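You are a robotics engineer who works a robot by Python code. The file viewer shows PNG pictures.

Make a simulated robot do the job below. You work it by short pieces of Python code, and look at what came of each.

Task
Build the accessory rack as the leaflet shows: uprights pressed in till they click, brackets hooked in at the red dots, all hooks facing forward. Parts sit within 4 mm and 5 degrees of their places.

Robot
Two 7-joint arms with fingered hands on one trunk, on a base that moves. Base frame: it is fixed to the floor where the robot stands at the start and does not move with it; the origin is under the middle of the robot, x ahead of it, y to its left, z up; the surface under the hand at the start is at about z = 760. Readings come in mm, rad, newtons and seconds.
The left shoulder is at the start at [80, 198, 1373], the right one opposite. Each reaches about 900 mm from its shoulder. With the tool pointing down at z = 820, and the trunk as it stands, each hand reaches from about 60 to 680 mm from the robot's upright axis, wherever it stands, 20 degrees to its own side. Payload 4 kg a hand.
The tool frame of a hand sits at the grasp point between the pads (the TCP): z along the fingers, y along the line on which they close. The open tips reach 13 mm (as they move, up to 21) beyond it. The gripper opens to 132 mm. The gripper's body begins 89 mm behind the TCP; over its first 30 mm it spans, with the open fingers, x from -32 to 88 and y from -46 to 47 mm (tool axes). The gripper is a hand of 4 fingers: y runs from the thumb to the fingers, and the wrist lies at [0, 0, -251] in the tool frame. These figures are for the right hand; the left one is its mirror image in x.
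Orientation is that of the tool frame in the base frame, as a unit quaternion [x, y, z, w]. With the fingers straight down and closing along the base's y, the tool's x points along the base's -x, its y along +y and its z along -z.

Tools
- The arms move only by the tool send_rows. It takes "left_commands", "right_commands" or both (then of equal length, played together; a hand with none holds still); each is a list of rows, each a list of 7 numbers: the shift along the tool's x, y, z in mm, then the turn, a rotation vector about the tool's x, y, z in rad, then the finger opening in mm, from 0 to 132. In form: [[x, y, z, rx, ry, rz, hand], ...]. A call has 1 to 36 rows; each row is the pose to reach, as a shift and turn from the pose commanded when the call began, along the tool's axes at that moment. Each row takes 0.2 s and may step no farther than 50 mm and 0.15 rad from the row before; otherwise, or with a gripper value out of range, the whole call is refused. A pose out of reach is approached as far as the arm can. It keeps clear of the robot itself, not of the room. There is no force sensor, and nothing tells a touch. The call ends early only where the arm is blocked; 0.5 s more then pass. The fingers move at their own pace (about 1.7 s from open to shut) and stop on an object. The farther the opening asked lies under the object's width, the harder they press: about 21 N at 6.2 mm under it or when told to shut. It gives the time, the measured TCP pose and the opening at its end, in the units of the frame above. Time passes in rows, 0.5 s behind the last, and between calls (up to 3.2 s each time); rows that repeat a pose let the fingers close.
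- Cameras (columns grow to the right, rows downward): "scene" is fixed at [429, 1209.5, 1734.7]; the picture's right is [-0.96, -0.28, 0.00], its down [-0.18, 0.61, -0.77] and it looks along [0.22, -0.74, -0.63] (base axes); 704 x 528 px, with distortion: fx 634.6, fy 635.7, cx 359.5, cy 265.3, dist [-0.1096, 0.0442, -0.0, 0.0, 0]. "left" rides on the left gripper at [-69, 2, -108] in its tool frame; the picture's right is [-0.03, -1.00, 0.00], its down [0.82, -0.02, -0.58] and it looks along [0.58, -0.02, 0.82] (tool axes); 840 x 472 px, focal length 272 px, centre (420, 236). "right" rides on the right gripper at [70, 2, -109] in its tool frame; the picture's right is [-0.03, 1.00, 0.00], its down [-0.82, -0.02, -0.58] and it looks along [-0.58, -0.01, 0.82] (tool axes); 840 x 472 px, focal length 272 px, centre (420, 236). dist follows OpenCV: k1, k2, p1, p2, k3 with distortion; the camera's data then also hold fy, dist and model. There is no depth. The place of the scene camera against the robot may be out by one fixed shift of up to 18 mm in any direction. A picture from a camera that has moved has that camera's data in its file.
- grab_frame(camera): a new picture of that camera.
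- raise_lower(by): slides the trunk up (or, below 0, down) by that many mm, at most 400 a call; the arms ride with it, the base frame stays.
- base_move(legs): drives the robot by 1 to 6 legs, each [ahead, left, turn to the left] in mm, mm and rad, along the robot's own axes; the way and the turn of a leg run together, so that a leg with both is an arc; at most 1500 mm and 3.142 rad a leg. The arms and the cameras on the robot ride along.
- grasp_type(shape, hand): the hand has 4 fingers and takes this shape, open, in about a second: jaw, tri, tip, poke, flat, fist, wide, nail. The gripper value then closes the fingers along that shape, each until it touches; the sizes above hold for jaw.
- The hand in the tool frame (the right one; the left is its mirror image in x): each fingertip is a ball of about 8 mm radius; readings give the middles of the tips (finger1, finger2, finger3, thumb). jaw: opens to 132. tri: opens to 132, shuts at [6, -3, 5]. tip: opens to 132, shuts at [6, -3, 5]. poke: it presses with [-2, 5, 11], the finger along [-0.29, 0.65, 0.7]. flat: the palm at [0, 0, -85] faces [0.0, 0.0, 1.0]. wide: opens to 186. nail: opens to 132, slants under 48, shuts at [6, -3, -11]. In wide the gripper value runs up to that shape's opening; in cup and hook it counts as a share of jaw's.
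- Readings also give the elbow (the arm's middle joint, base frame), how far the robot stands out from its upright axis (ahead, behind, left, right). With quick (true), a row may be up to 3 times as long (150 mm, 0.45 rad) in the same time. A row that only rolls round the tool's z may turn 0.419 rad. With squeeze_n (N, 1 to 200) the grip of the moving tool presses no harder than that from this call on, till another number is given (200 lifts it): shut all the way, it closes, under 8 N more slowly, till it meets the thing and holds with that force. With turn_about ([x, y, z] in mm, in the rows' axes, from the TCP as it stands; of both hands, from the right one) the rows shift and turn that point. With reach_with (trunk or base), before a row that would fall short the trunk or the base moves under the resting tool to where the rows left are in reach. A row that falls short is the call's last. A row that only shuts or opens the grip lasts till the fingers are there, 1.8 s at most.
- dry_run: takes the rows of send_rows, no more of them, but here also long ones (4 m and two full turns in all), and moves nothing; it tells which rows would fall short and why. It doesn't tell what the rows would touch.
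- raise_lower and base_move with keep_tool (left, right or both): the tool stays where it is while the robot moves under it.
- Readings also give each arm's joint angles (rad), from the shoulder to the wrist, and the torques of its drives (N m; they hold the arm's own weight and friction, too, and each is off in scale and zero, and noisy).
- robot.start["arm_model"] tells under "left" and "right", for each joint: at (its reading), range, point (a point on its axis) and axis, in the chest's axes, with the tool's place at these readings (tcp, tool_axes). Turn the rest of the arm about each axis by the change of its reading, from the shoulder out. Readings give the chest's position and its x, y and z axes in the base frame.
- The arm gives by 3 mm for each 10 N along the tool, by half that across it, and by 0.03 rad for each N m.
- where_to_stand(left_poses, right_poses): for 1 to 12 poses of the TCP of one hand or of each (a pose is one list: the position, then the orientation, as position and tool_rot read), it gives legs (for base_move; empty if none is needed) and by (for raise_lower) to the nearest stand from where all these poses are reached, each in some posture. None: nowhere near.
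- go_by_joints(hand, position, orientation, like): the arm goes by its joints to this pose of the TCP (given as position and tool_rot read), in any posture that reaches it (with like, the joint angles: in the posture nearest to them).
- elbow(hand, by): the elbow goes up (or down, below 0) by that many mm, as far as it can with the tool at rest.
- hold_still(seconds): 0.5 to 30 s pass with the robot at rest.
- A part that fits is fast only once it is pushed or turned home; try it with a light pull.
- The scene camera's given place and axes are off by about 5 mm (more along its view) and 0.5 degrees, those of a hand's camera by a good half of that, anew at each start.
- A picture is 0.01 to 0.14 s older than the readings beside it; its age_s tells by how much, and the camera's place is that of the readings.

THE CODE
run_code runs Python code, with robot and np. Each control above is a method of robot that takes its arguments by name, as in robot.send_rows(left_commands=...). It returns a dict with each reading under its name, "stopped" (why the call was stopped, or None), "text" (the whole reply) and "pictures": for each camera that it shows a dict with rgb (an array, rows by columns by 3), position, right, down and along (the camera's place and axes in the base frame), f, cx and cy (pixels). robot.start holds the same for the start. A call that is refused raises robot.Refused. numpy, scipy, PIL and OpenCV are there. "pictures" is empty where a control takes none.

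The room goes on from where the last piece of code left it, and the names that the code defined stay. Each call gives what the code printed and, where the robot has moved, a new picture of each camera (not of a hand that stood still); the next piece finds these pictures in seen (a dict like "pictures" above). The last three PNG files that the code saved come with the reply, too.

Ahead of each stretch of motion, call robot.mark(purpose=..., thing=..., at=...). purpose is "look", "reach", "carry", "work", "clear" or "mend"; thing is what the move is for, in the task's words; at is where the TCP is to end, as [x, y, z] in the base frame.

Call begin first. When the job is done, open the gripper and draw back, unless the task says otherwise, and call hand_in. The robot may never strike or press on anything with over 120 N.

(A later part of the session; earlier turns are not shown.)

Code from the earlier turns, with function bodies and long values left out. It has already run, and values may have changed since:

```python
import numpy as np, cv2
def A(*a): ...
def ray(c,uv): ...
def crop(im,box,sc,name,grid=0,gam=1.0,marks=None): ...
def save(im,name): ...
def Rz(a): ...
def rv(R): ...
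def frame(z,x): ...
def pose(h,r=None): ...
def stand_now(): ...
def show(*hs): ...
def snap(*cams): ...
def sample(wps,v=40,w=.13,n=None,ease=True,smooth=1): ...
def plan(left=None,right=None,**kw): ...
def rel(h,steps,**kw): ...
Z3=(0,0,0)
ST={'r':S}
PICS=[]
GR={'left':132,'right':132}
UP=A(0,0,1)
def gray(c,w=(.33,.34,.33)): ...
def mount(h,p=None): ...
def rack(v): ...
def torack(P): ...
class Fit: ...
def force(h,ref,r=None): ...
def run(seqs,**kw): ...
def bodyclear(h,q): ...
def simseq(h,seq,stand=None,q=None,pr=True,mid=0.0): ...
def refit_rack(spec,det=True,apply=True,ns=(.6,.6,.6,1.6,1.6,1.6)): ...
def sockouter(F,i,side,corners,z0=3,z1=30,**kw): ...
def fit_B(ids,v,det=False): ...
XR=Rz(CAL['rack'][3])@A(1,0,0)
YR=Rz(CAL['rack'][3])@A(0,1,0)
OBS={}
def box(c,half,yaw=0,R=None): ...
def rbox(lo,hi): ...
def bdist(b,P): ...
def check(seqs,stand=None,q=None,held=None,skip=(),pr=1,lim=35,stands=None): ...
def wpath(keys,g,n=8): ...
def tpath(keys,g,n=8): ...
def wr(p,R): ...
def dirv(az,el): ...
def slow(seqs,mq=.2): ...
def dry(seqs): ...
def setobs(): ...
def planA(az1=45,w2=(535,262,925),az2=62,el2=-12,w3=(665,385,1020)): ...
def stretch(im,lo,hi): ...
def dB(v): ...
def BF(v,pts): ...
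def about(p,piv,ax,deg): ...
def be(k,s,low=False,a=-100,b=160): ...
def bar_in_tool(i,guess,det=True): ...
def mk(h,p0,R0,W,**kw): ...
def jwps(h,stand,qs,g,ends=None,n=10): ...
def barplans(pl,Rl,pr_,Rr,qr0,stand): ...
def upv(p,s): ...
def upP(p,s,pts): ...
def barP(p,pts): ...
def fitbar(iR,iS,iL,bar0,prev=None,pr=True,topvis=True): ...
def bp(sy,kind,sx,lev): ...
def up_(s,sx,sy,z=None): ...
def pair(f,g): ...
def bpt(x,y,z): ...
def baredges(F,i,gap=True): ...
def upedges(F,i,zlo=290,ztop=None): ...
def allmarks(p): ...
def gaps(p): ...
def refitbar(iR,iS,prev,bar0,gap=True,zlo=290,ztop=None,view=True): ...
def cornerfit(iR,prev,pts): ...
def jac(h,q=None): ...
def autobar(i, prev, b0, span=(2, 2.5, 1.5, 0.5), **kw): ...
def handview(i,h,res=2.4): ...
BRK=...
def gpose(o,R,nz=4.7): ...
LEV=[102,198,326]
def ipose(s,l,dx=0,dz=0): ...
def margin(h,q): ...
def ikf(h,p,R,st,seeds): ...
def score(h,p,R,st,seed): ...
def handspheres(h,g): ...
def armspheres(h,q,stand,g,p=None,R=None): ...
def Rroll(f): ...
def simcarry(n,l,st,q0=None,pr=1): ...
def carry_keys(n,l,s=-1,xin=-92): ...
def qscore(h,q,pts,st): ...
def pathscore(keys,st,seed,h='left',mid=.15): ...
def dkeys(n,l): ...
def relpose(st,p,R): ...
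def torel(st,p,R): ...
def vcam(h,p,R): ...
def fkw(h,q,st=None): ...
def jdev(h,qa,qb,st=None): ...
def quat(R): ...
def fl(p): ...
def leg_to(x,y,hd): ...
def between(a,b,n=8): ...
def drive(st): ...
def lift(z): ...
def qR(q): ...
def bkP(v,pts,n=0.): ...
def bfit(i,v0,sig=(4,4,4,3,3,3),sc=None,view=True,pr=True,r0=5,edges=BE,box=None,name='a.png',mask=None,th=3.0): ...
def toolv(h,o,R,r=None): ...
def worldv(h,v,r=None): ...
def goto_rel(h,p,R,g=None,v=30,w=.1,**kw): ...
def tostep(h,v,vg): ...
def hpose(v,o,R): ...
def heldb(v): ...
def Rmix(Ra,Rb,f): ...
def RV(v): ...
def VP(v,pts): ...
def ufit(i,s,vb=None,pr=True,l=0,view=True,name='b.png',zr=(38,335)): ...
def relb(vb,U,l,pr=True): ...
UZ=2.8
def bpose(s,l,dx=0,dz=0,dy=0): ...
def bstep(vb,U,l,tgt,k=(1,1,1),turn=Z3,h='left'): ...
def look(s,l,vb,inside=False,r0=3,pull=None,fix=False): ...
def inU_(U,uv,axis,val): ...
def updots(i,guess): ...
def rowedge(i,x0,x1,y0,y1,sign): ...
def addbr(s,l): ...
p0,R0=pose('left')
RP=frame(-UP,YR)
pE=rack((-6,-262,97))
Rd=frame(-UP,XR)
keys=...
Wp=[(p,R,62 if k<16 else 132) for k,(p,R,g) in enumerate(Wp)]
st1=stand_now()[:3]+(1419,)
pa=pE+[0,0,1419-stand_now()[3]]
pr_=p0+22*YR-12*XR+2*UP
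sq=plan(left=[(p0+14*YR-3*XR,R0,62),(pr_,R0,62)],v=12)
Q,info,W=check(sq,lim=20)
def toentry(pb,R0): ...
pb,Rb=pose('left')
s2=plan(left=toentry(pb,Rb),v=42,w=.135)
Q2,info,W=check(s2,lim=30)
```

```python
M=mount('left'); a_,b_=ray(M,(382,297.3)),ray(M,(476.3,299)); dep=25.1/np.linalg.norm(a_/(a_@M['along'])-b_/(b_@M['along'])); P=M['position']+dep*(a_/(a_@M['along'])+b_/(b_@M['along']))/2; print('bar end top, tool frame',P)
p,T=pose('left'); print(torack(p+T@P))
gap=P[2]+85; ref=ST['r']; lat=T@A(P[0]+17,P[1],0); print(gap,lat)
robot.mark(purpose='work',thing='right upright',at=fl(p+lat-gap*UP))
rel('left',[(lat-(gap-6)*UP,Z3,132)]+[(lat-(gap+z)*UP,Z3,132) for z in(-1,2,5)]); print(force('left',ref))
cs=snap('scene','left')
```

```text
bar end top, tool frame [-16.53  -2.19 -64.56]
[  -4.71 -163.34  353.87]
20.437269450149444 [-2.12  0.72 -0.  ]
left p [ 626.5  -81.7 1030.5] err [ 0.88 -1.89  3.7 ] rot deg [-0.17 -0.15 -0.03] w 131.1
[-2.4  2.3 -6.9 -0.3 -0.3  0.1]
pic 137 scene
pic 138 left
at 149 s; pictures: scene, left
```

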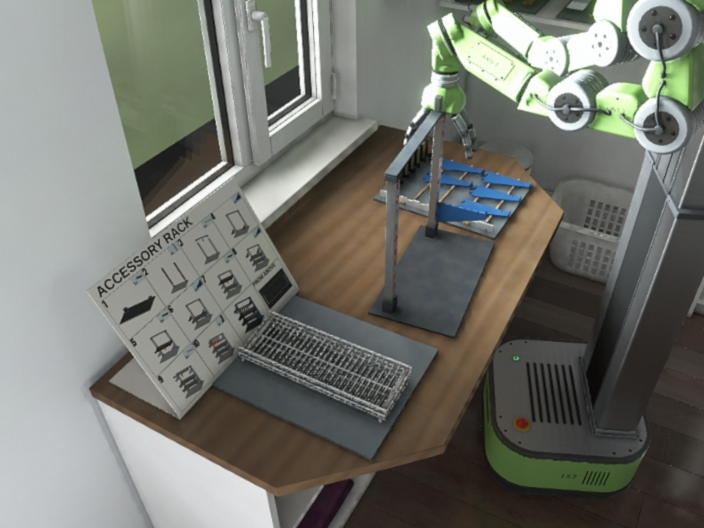

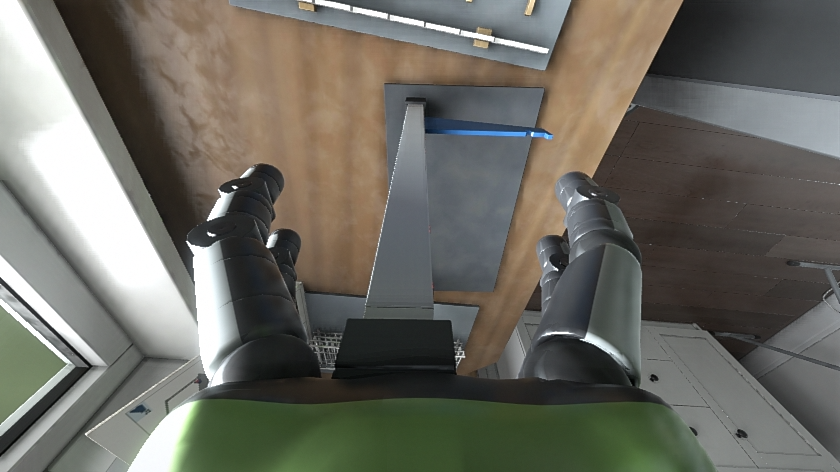

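```python
rel('left',[(-z*UP,Z3,132) for z in(3,6,9,12)]); print(force('left',ref))
cs=snap('scene','left')
def cmpimg(a,b,box,sc): return crop(np.dstack([gray(PICS[a]),gray(PICS[b]),gray(PICS[b])]).astype(np.uint8),box,sc,None,gam=.8)
save(np.hstack([cmpimg(119,135,(365,90,465,320),5),cmpimg(135,137,(365,90,465,320),5),cmpimg(137,139,(365,90,465,320),5)]),'a.png')
save(cmpimg(138,140,(300,60,580,400),3),'b.png')
```

```text
left p [ 627.2  -82.1 1030.6] err [ 1.58 -2.29 15.8 ] rot deg [-0.47 -1.03 -0.12] w 131.1
[ -0.9   1.1 -27.6  -0.6  -0.4  -0. ]
pic 139 scene
pic 140 left
at 150 s; pictures: scene, a.png, b.png
```

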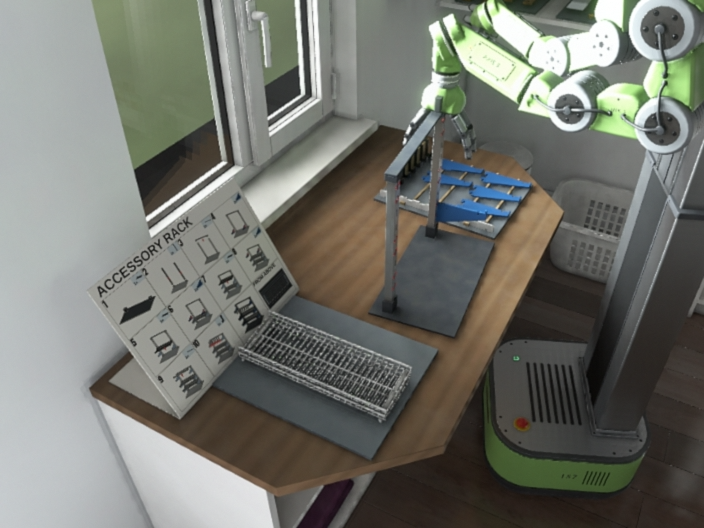

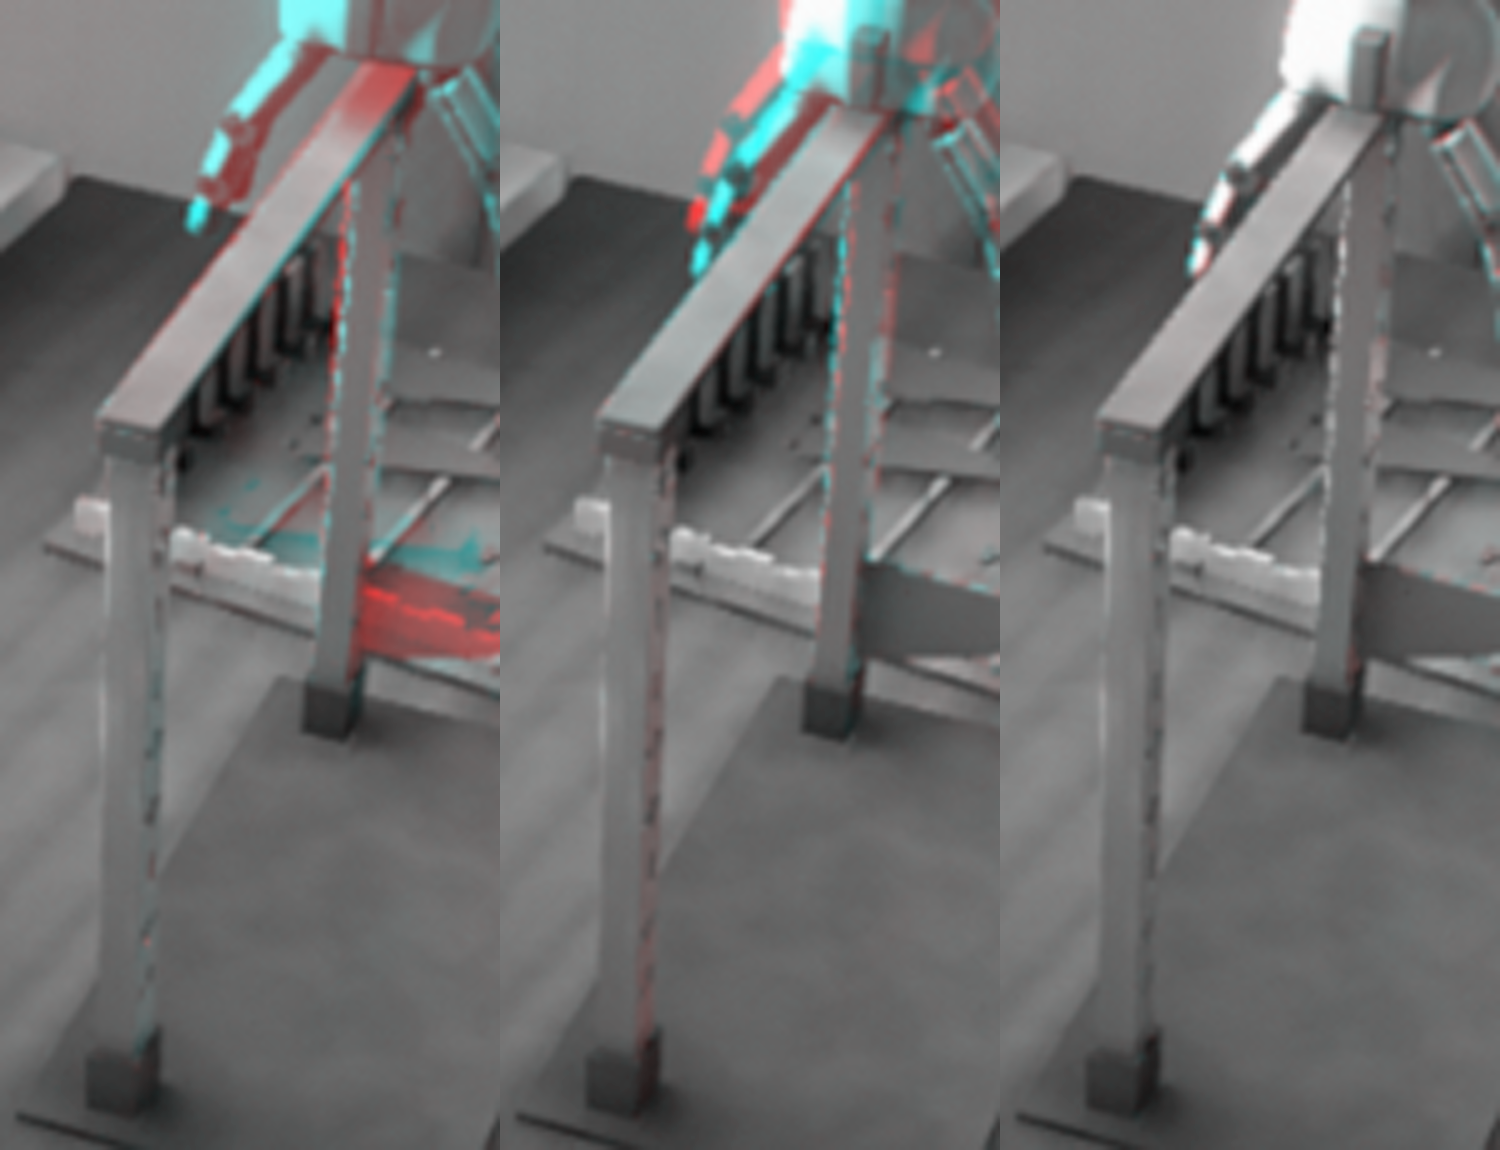

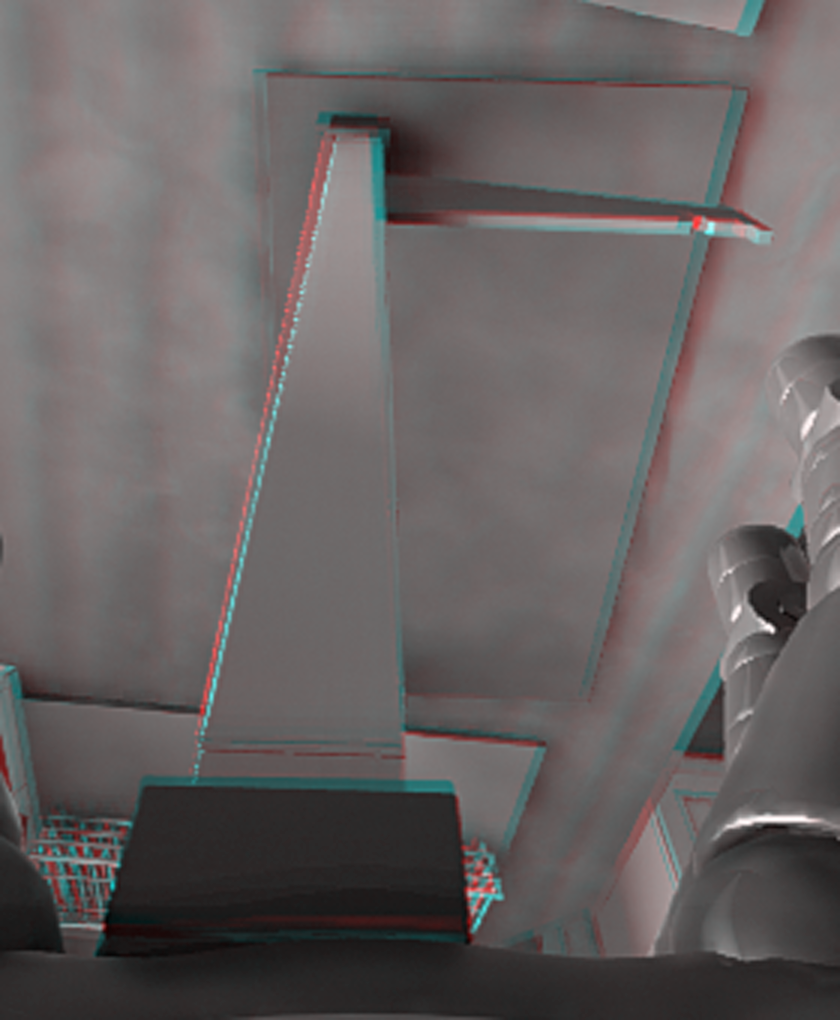

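```python
rel('left',[(-z*UP,Z3,132) for z in(4,8,11)]); print(force('left',ref))
cs=snap('scene','left')
save(np.hstack([cmpimg(119,141,(365,90,535,320),4.5),cmpimg(137,141,(365,90,535,320),4.5)]),'a.png')
```

```text
left p [ 628.5  -82.6 1031.2] err [ 2.88 -2.79 27.4 ] rot deg [-0.66 -1.5  -0.12] w 131.1
[ -3.6   0.5 -43.9  -0.7  -0.6  -0. ]
pic 141 scene
pic 142 left
at 150 s; pictures: scene, a.png
```

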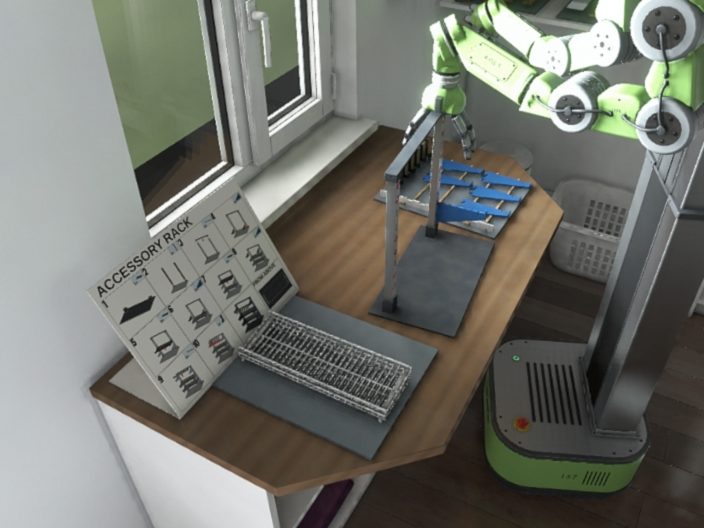

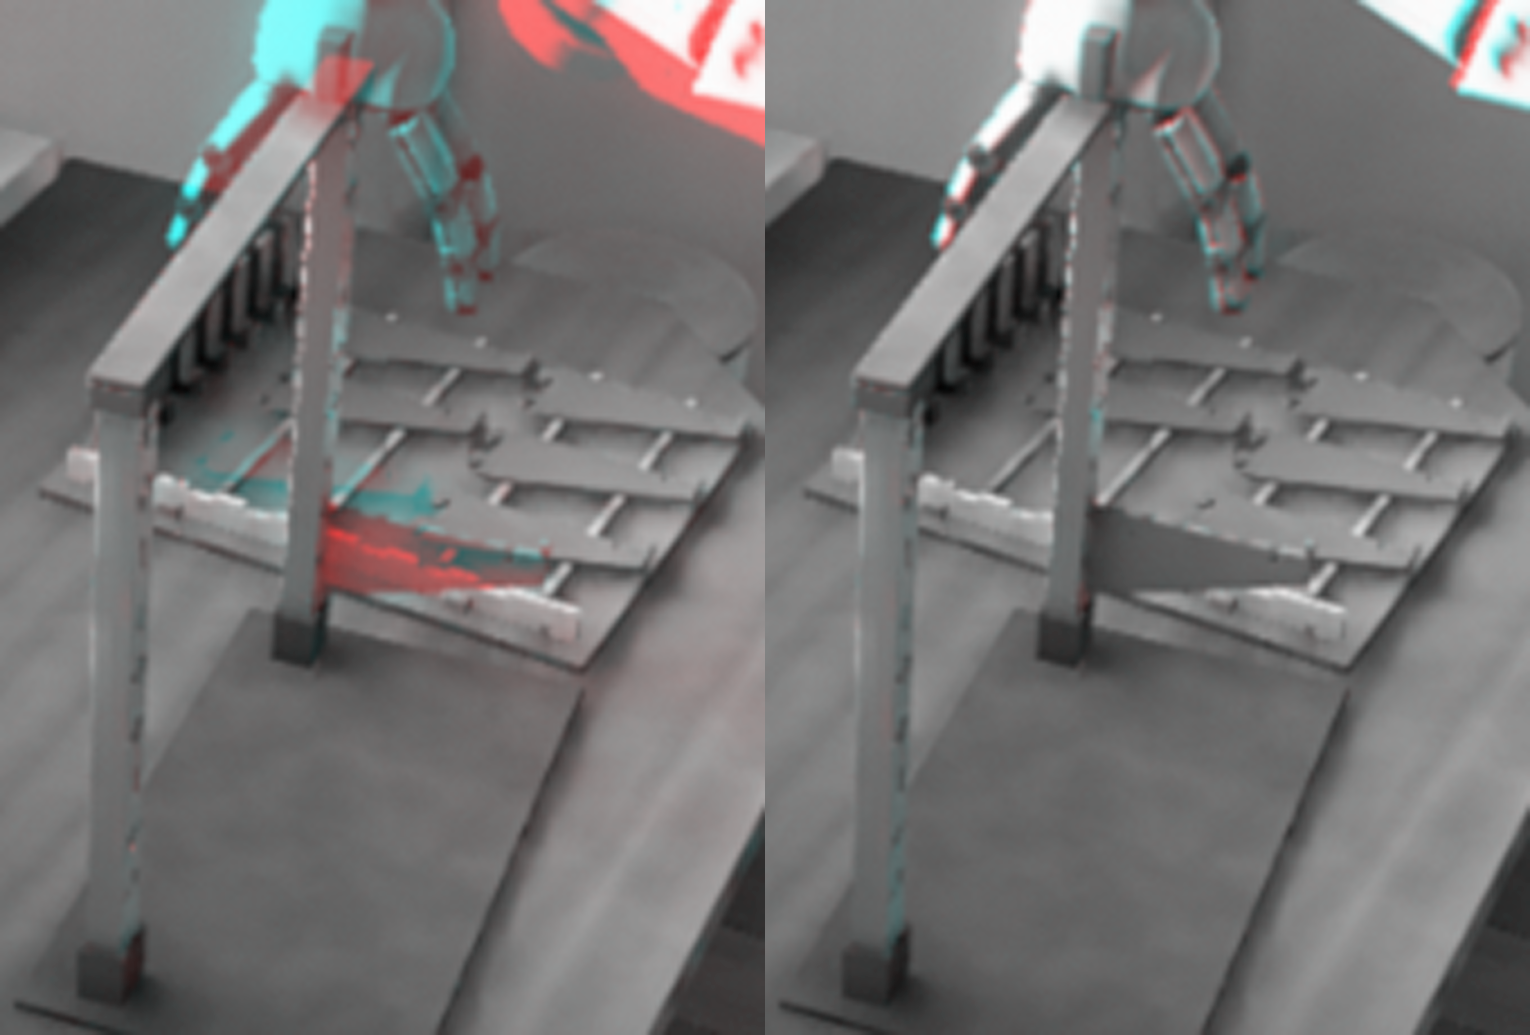

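```python
robot.mark(purpose='clear',thing='right upright',at=fl(pose('left')[0]+18*UP))
rel('left',[(z*UP,Z3,132) for z in(12,26,38,45)]); print(force('left',ref))
cs=snap('scene','left')
save(np.hstack([cmpimg(119,143,(365,90,535,320),4.5),cmpimg(135,143,(365,90,535,320),4.5)]),'a.png')
```

```text
left p [ 626.7  -81.2 1050.3] err [ 1.08 -1.39  1.5 ] rot deg [-0.09 -0.08 -0.12] w 131.1
[-0.2  0.7 -0.7 -0.3 -0.1 -0. ]
pic 143 scene
pic 144 left
at 152 s; pictures: scene, right, left, a.png
```

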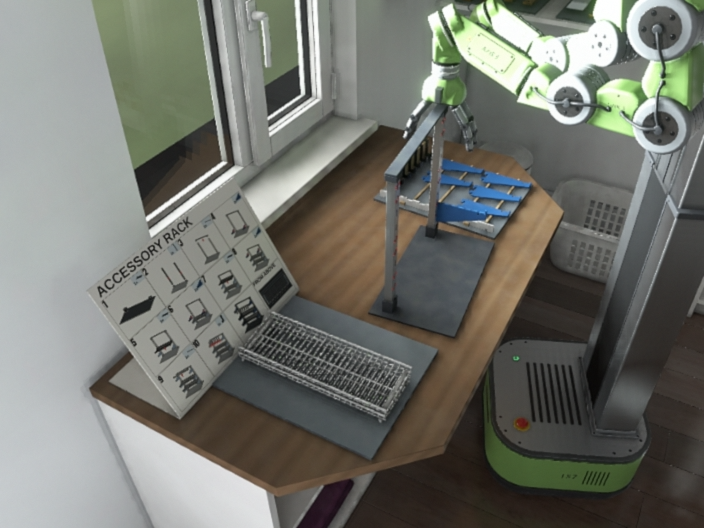

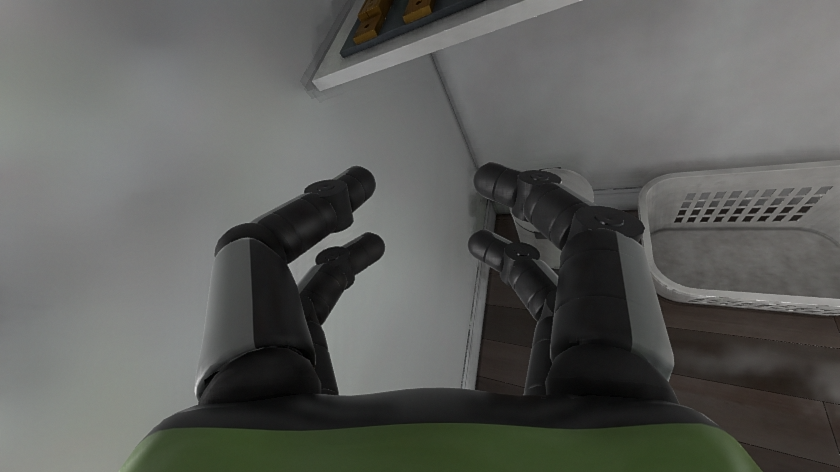

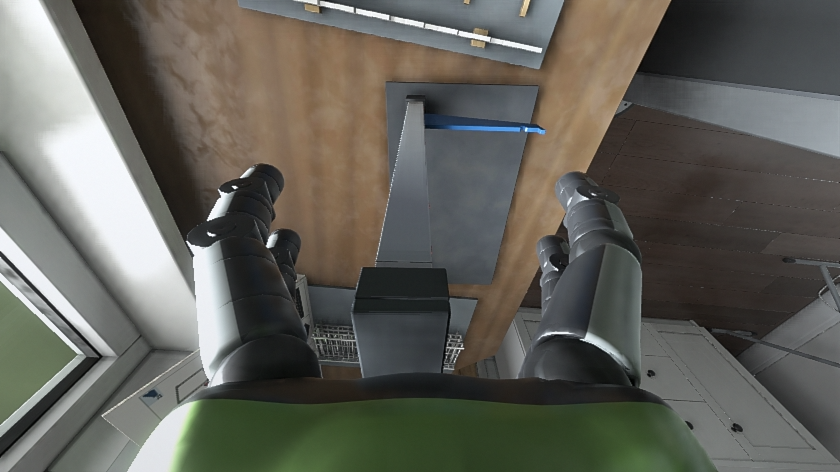

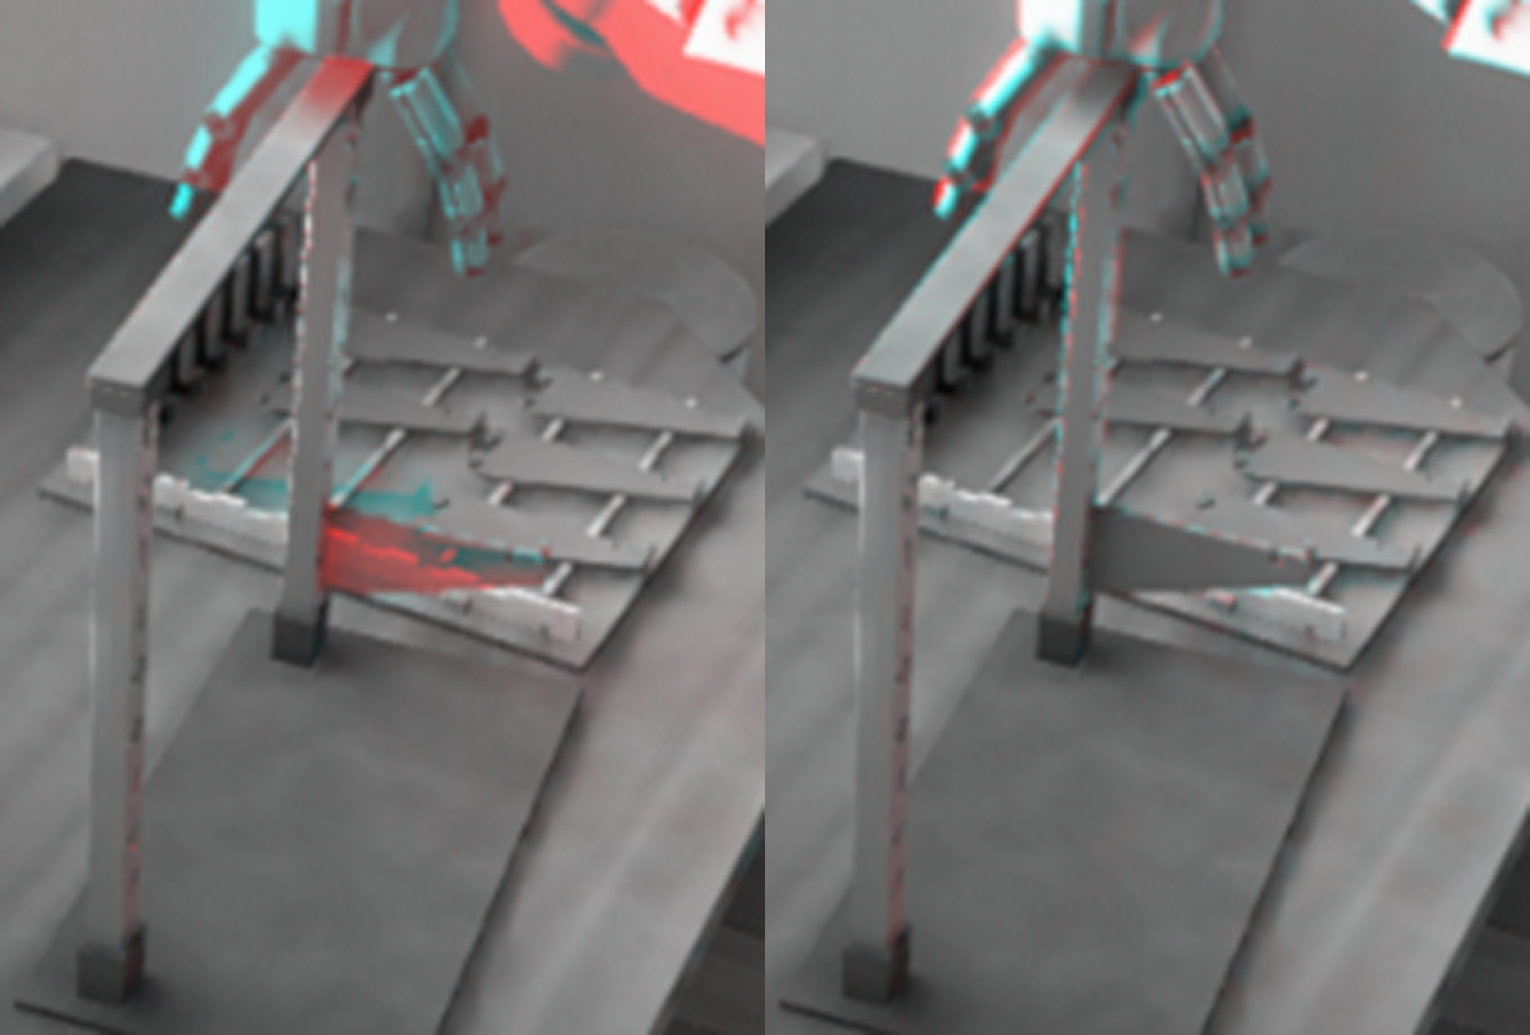

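```python
p,T=pose('left'); pl=rack((0,151,0)); pl[2]=p[2]+1
robot.mark(purpose='work',thing='left upright',at=fl(pl-20*UP))
sq=plan(left=[(pl,RP,132)],v=42); Q,info,W=check(sq,lim=20)
run(sq); ref=ST['r']; cs=snap('scene','left'); i0=cs[0]['id']
z0=pose('left')[0][2]-1030.8
rel('left',[(-z*UP,Z3,132) for z in(z0-8,z0-1,z0+5,z0+12,z0+19,z0+25)]); print(force('left',ref))
cs=snap('scene','left')
rel('left',[(z*UP,Z3,132) for z in(13,27,39,z0+25)]); cs2=snap('scene','left')
save(np.hstack([cmpimg(143,cs[0]['id'],(345,90,485,320),5),cmpimg(143,cs2[0]['id'],(345,90,485,320),5)]),'a.png')
```

```text
left rows 9 {'err': 0.01, 'dq': 0.09, 'q6': 2.4, 'lim': 0.39} q [ 0.09 -0.13  1.41  0.64  0.96 -2.47  0.58]
  clear: left/finger/bar 8@0; left/palm/bar 10@0; left/finger/upR 16@0; left/palm/upR 17@0; left/palm/upL 18@7; left/finger/upL 19@7; left/column 37@5; arms 179@(0, 'elbow', 'upper')
left err [ 0.27  1.68 -0.3 ] rot deg [-0.32  0.02 -0.03] w 131.1
pic 145 scene
pic 146 left
left p [ 669.4  213.9 1030.7] err [ 3.47 -0.12 24.6 ] rot deg [ 0.01 -1.22 -0.12] w 131.1
[ -0.3  -0.5 -42.4  -0.   -0.    0. ]
pic 147 scene
pic 148 left
left p [ 667.5  216.5 1051.4] err [1.57 2.48 0.1 ] rot deg [-0.16  0.01 -0.12] w 131.1
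pic 149 scene
pic 150 left
at 157 s; pictures: scene, left, a.png
```

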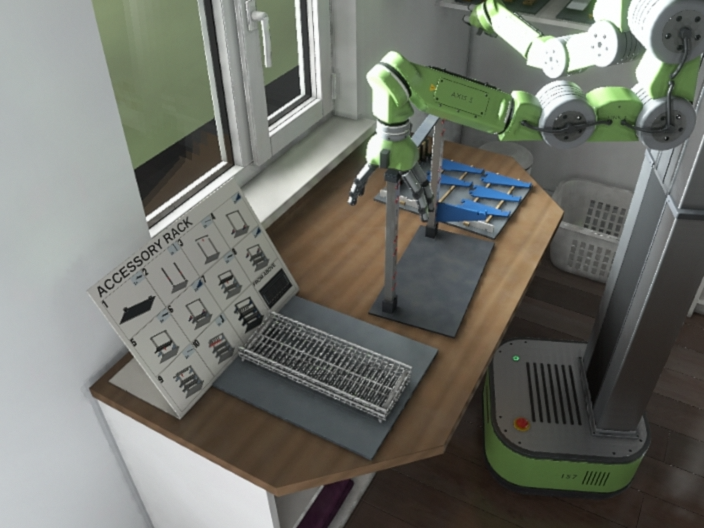

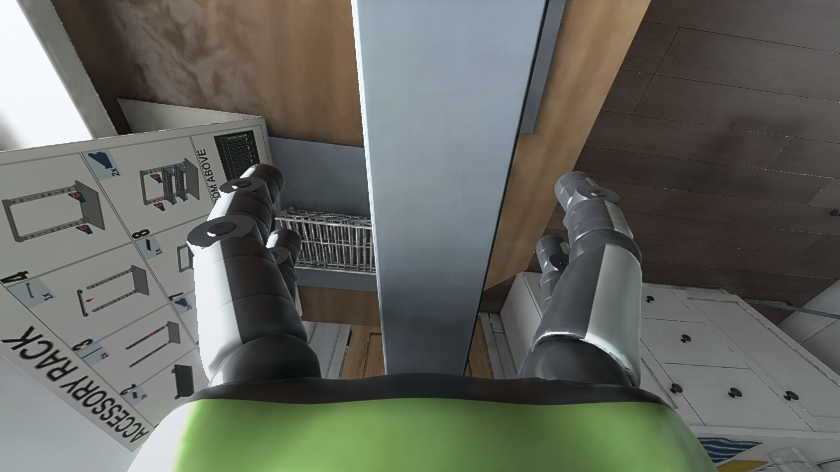

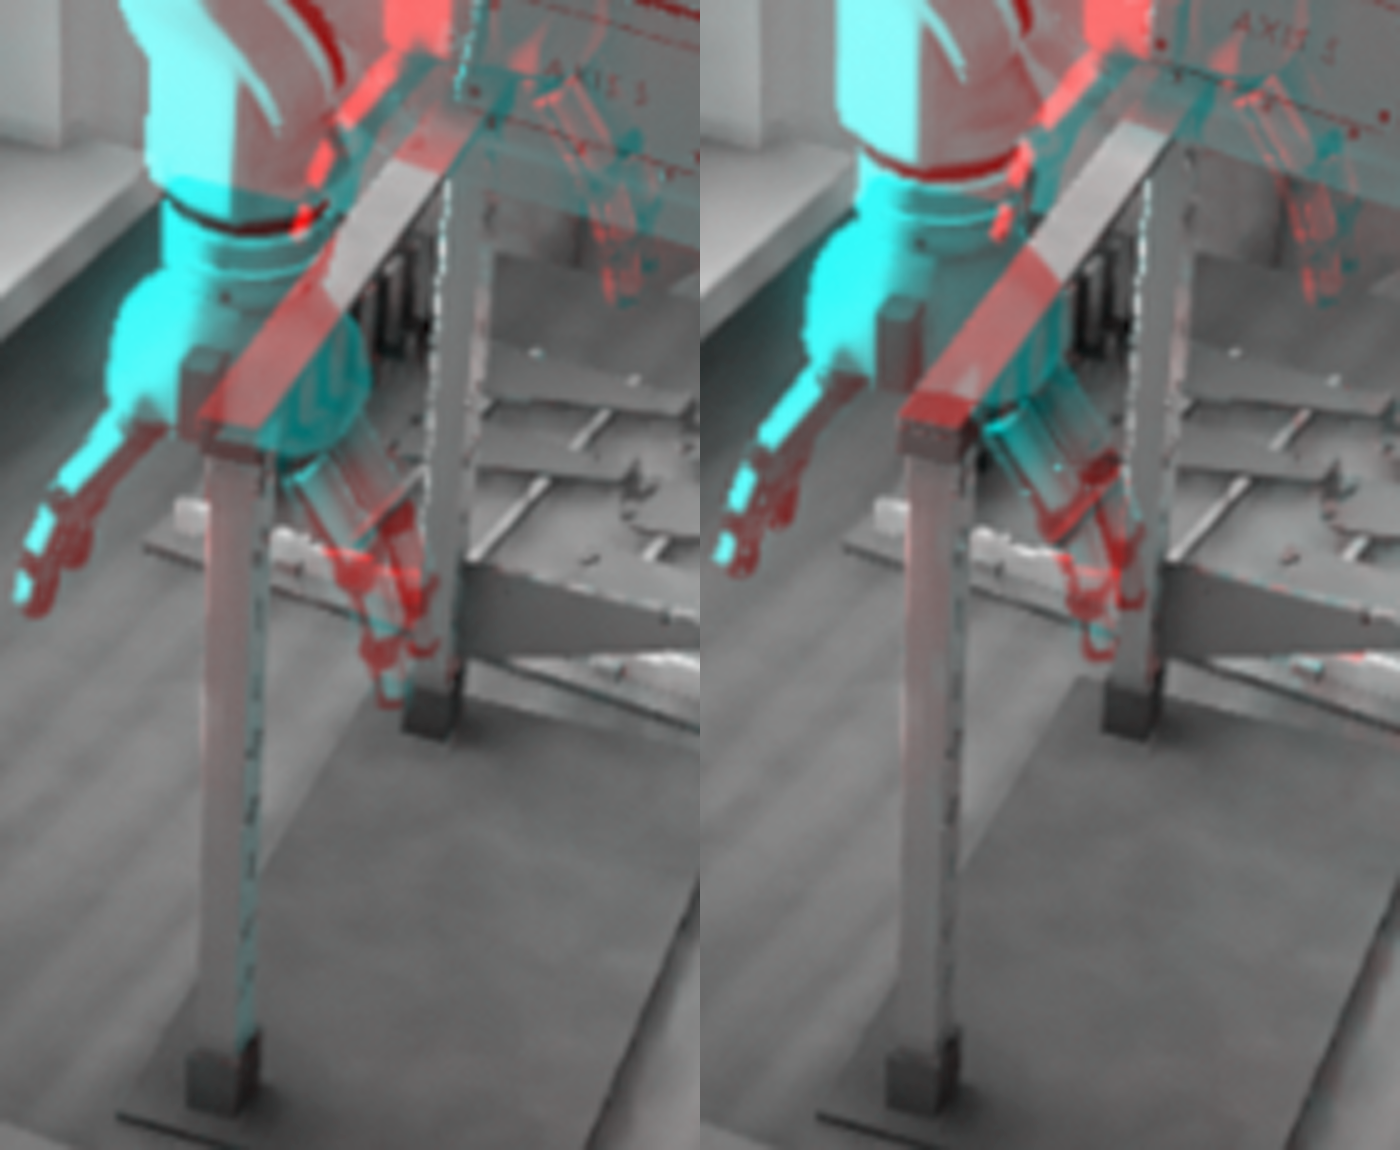

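```python
for n in BRK: BRK[n]=BRK[n]+A(1.5,-1.5,-1.5)
RT=frame(-UP,dirv(-14.9,0)); eu,ev=RT[:,0],RT[:,1]
o0=A(711,-295,777.6); BRK={n:o0+eu*du+ev*dv for n,(du,dv) in dict(f0=(0,0),f1=(0,83.5),f2=(0,167),n0=(-147,0),n1=(-147,83.5),n2=(-147,167)).items()}
RG=frame(-UP,dirv(-14.9+5,0))    # the hand turned 5 deg, as the bracket settles in the grip
VG=A(54.2,27.8,4.5,0,0,5.0)
def gpose2(n): return hpose(VG,BRK[n],RT)
pg,Rg=gpose2('f1'); print(pg,Rg[:,0],RG[:,0])
p,T=pose('left'); z=p[2]; pp=A(pg[0],pg[1],z)
a=rack((0,-225,0)); a[2]=z; b=rack((0,-300,0)); b[2]=z
sq=plan(left=[(a,RP,132),(b,Rmix(RP,Rg,.12),58),(pp,Rg,58)],v=45,w=.135); Q,info,W=check(sq,lim=20)
check({},q=Q,stands=between(stand_now(),stand_now()[:3]+(1232,),5),lim=40)
if min(v[0] for v in W.values())>5 and dry(sq):
    robot.mark(purpose='reach',thing='bracket',at=fl(pg))
    run(sq); lift(1232); show('left')
    c=snap('left'); v=bfit(c['id'],toolv('left',BRK['f1'],RT),sig=(5,5,5,.3,.3,3)); print(worldv('left',v)[0],BRK['f1'])
```

```text
[ 640.92 -338.99  782.1 ] [ 0.99 -0.17  0.  ] [ 0.99 -0.17  0.  ]
left rows 22 {'err': 0.02, 'dq': 0.14, 'q6': 2.15, 'lim': 0.45} q [-1.    0.77  0.55  0.41  0.75 -2.15 -0.18]
  clear: left/finger/bar 10@0; left/palm/bar 11@0; left/palm/upL 18@0; left/palm/upR 18@6; left/finger/upL 19@0; left/column 36@1; arms 75@(21, 'elbow', 'upper')
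  clear: arms 75@(0, 'elbow', 'upper')
DRY ['every row is in reach']
left err [ 0.58 -3.21 -1.4 ] rot deg [0.25 0.21 0.26] w 57.3
left p [ 640.6 -341.1  870.7] x [0.9862, -0.1653, -0.0023] z [-0.0017, 0.0042, -1.0] w 57.3 q [-0.99  0.81  0.45  0.49  0.77 -2.19 -0.15] elb [431.2, -117.3, 1103.9]
t 164.3 stand [ 189.5 -111.7   10.  1238.5]
pic 151 left
bracket in tool [53.05 27.6  93.62 -0.19  0.23  5.44] +- [0.11 0.09 0.23 0.25 0.28 0.06] edges [(40, 0, -0.15), (8, 0, -0.04), (19, 1, 0.15), (40, 0, -0.04), (8, 0, -0.14), (5, 0, 0.03), (5, 0, 0.06), (5, 0, 0.14), (3, 0, -0.11), (4, 0, 0.17)]
[ 688.2  -376.71  776.85] [ 689.53 -375.69  777.6 ]
at 164 s; pictures: scene, right, left, a.png
```

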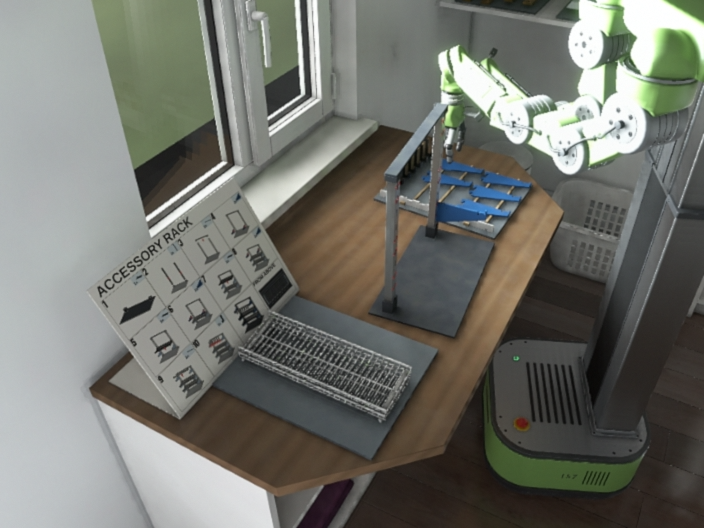

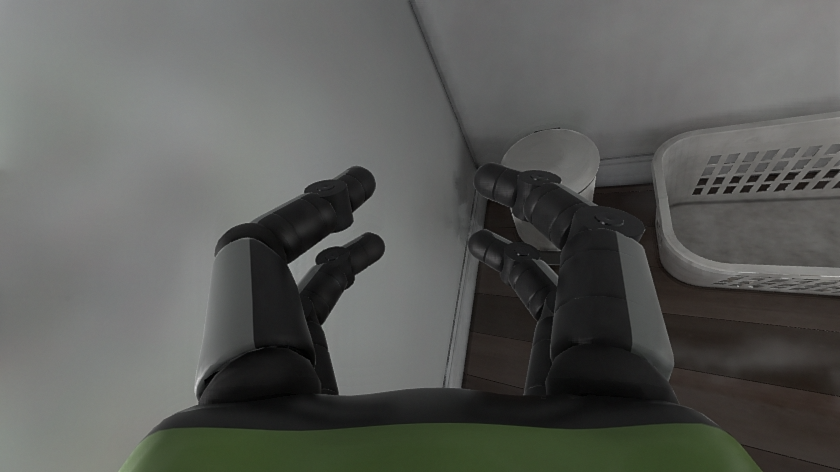

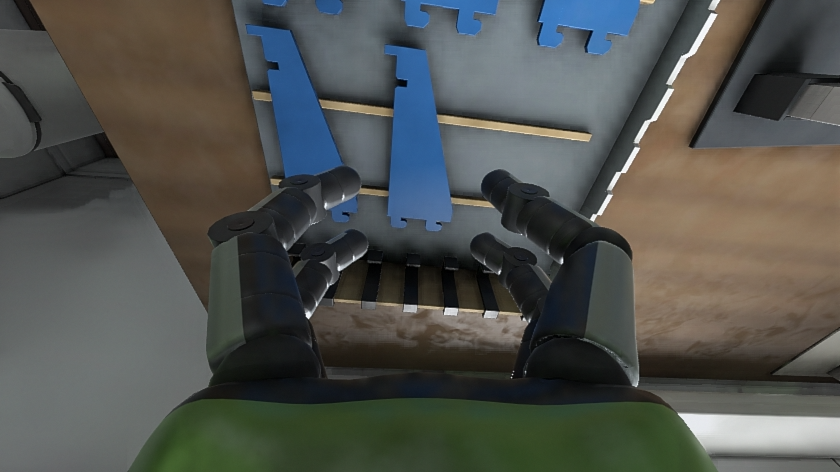

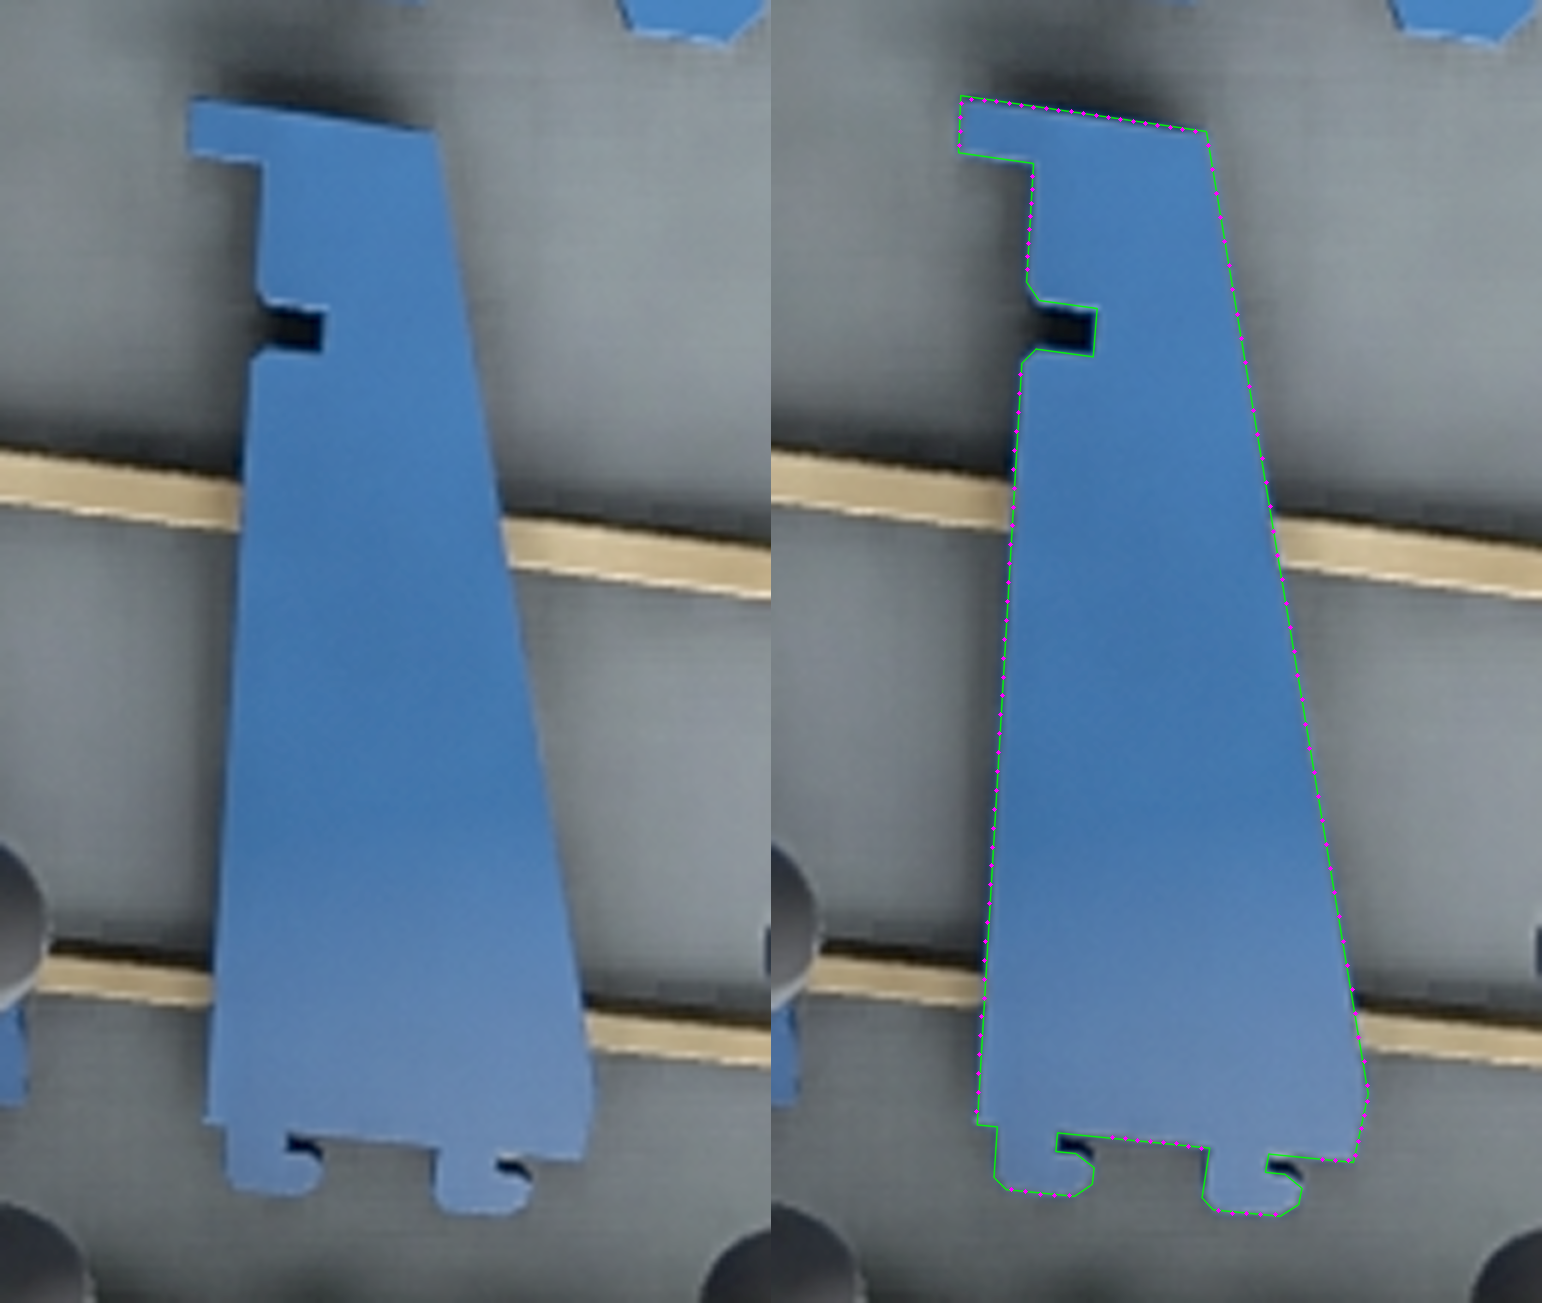

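```python
VG=A(54.3,24.4,4.45,0,0,0)
def descend(v,h=11):
    d,w=tostep('left',v,VG); w=A(0,0,w[2]); o,R=worldv('left',v); p,T=pose('left'); T2=frame(-UP,dirv(np.degrees(np.arctan2(R[1,0],R[0,0])),0))
    w=np.degrees(rv(T2@T.T)); d=o-T2@VG[:3]-p+h*UP; n=max(2,int(np.ceil(np.linalg.norm(d)/28))+1); f=np.sin(np.arange(1,n+1)/n*np.pi/2)
    rel('left',[(d*A(min(1,s*1.3),min(1,s*1.3),s),w*min(1,s*1.3),58) for s in f])
    c=snap('left'); return bfit(c['id'],VG+[0,0,h,0,0,0],sig=(5,5,5,.4,.4,3),r0=6)
def settle(v):
    d,w=tostep('left',v,VG); w=A(0,0,w[2])
    rel('left',[(d*A(1,1,.65),w,58),(d,w,58)])
    c=snap('left'); return bfit(c['id'],VG,sig=(5,5,5,.4,.4,3),r0=4)
v=descend(v); v=settle(v)
```

```text
left p [ 641.8 -339.   792.3] err [-0.24  0.12 -0.  ] rot deg [-0.14 -0.21 -0.1 ] w 57.3
pic 152 left
bracket in tool [54.7  24.65 15.59  0.14 -0.03 -0.06] +- [0.07 0.08 0.13 0.2  0.24 0.07] edges [(40, 0, -0.23), (13, 0, -0.03), (31, 1, 0.15), (40, 1, -0.3), (11, 0, 0.03), (7, 0, -0.08), (7, 0, 0.13), (6, 0, 0.14), (4, 0, -0.23), (6, 0, 0.12)]
left p [ 644.3 -340.2  782.9] err [ 1.94 -0.64  1.65] rot deg [-0.26 -0.2  -0.17] w 57.6
pic 153 left
bracket in tool [53.41 23.4   5.38  0.32 -0.15 -0.06] +- [0.06 0.08 0.12 0.18 0.21 0.07] edges [(40, 0, -0.27), (14, 0, -0.03), (34, 1, 0.17), (40, 1, -0.31), (11, 0, -0.0), (8, 0, -0.1), (7, 0, 0.04), (6, 0, 0.21), (4, 0, -0.01), (7, 0, 0.12)]
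at 166 s; pictures: scene, left, a.png
```

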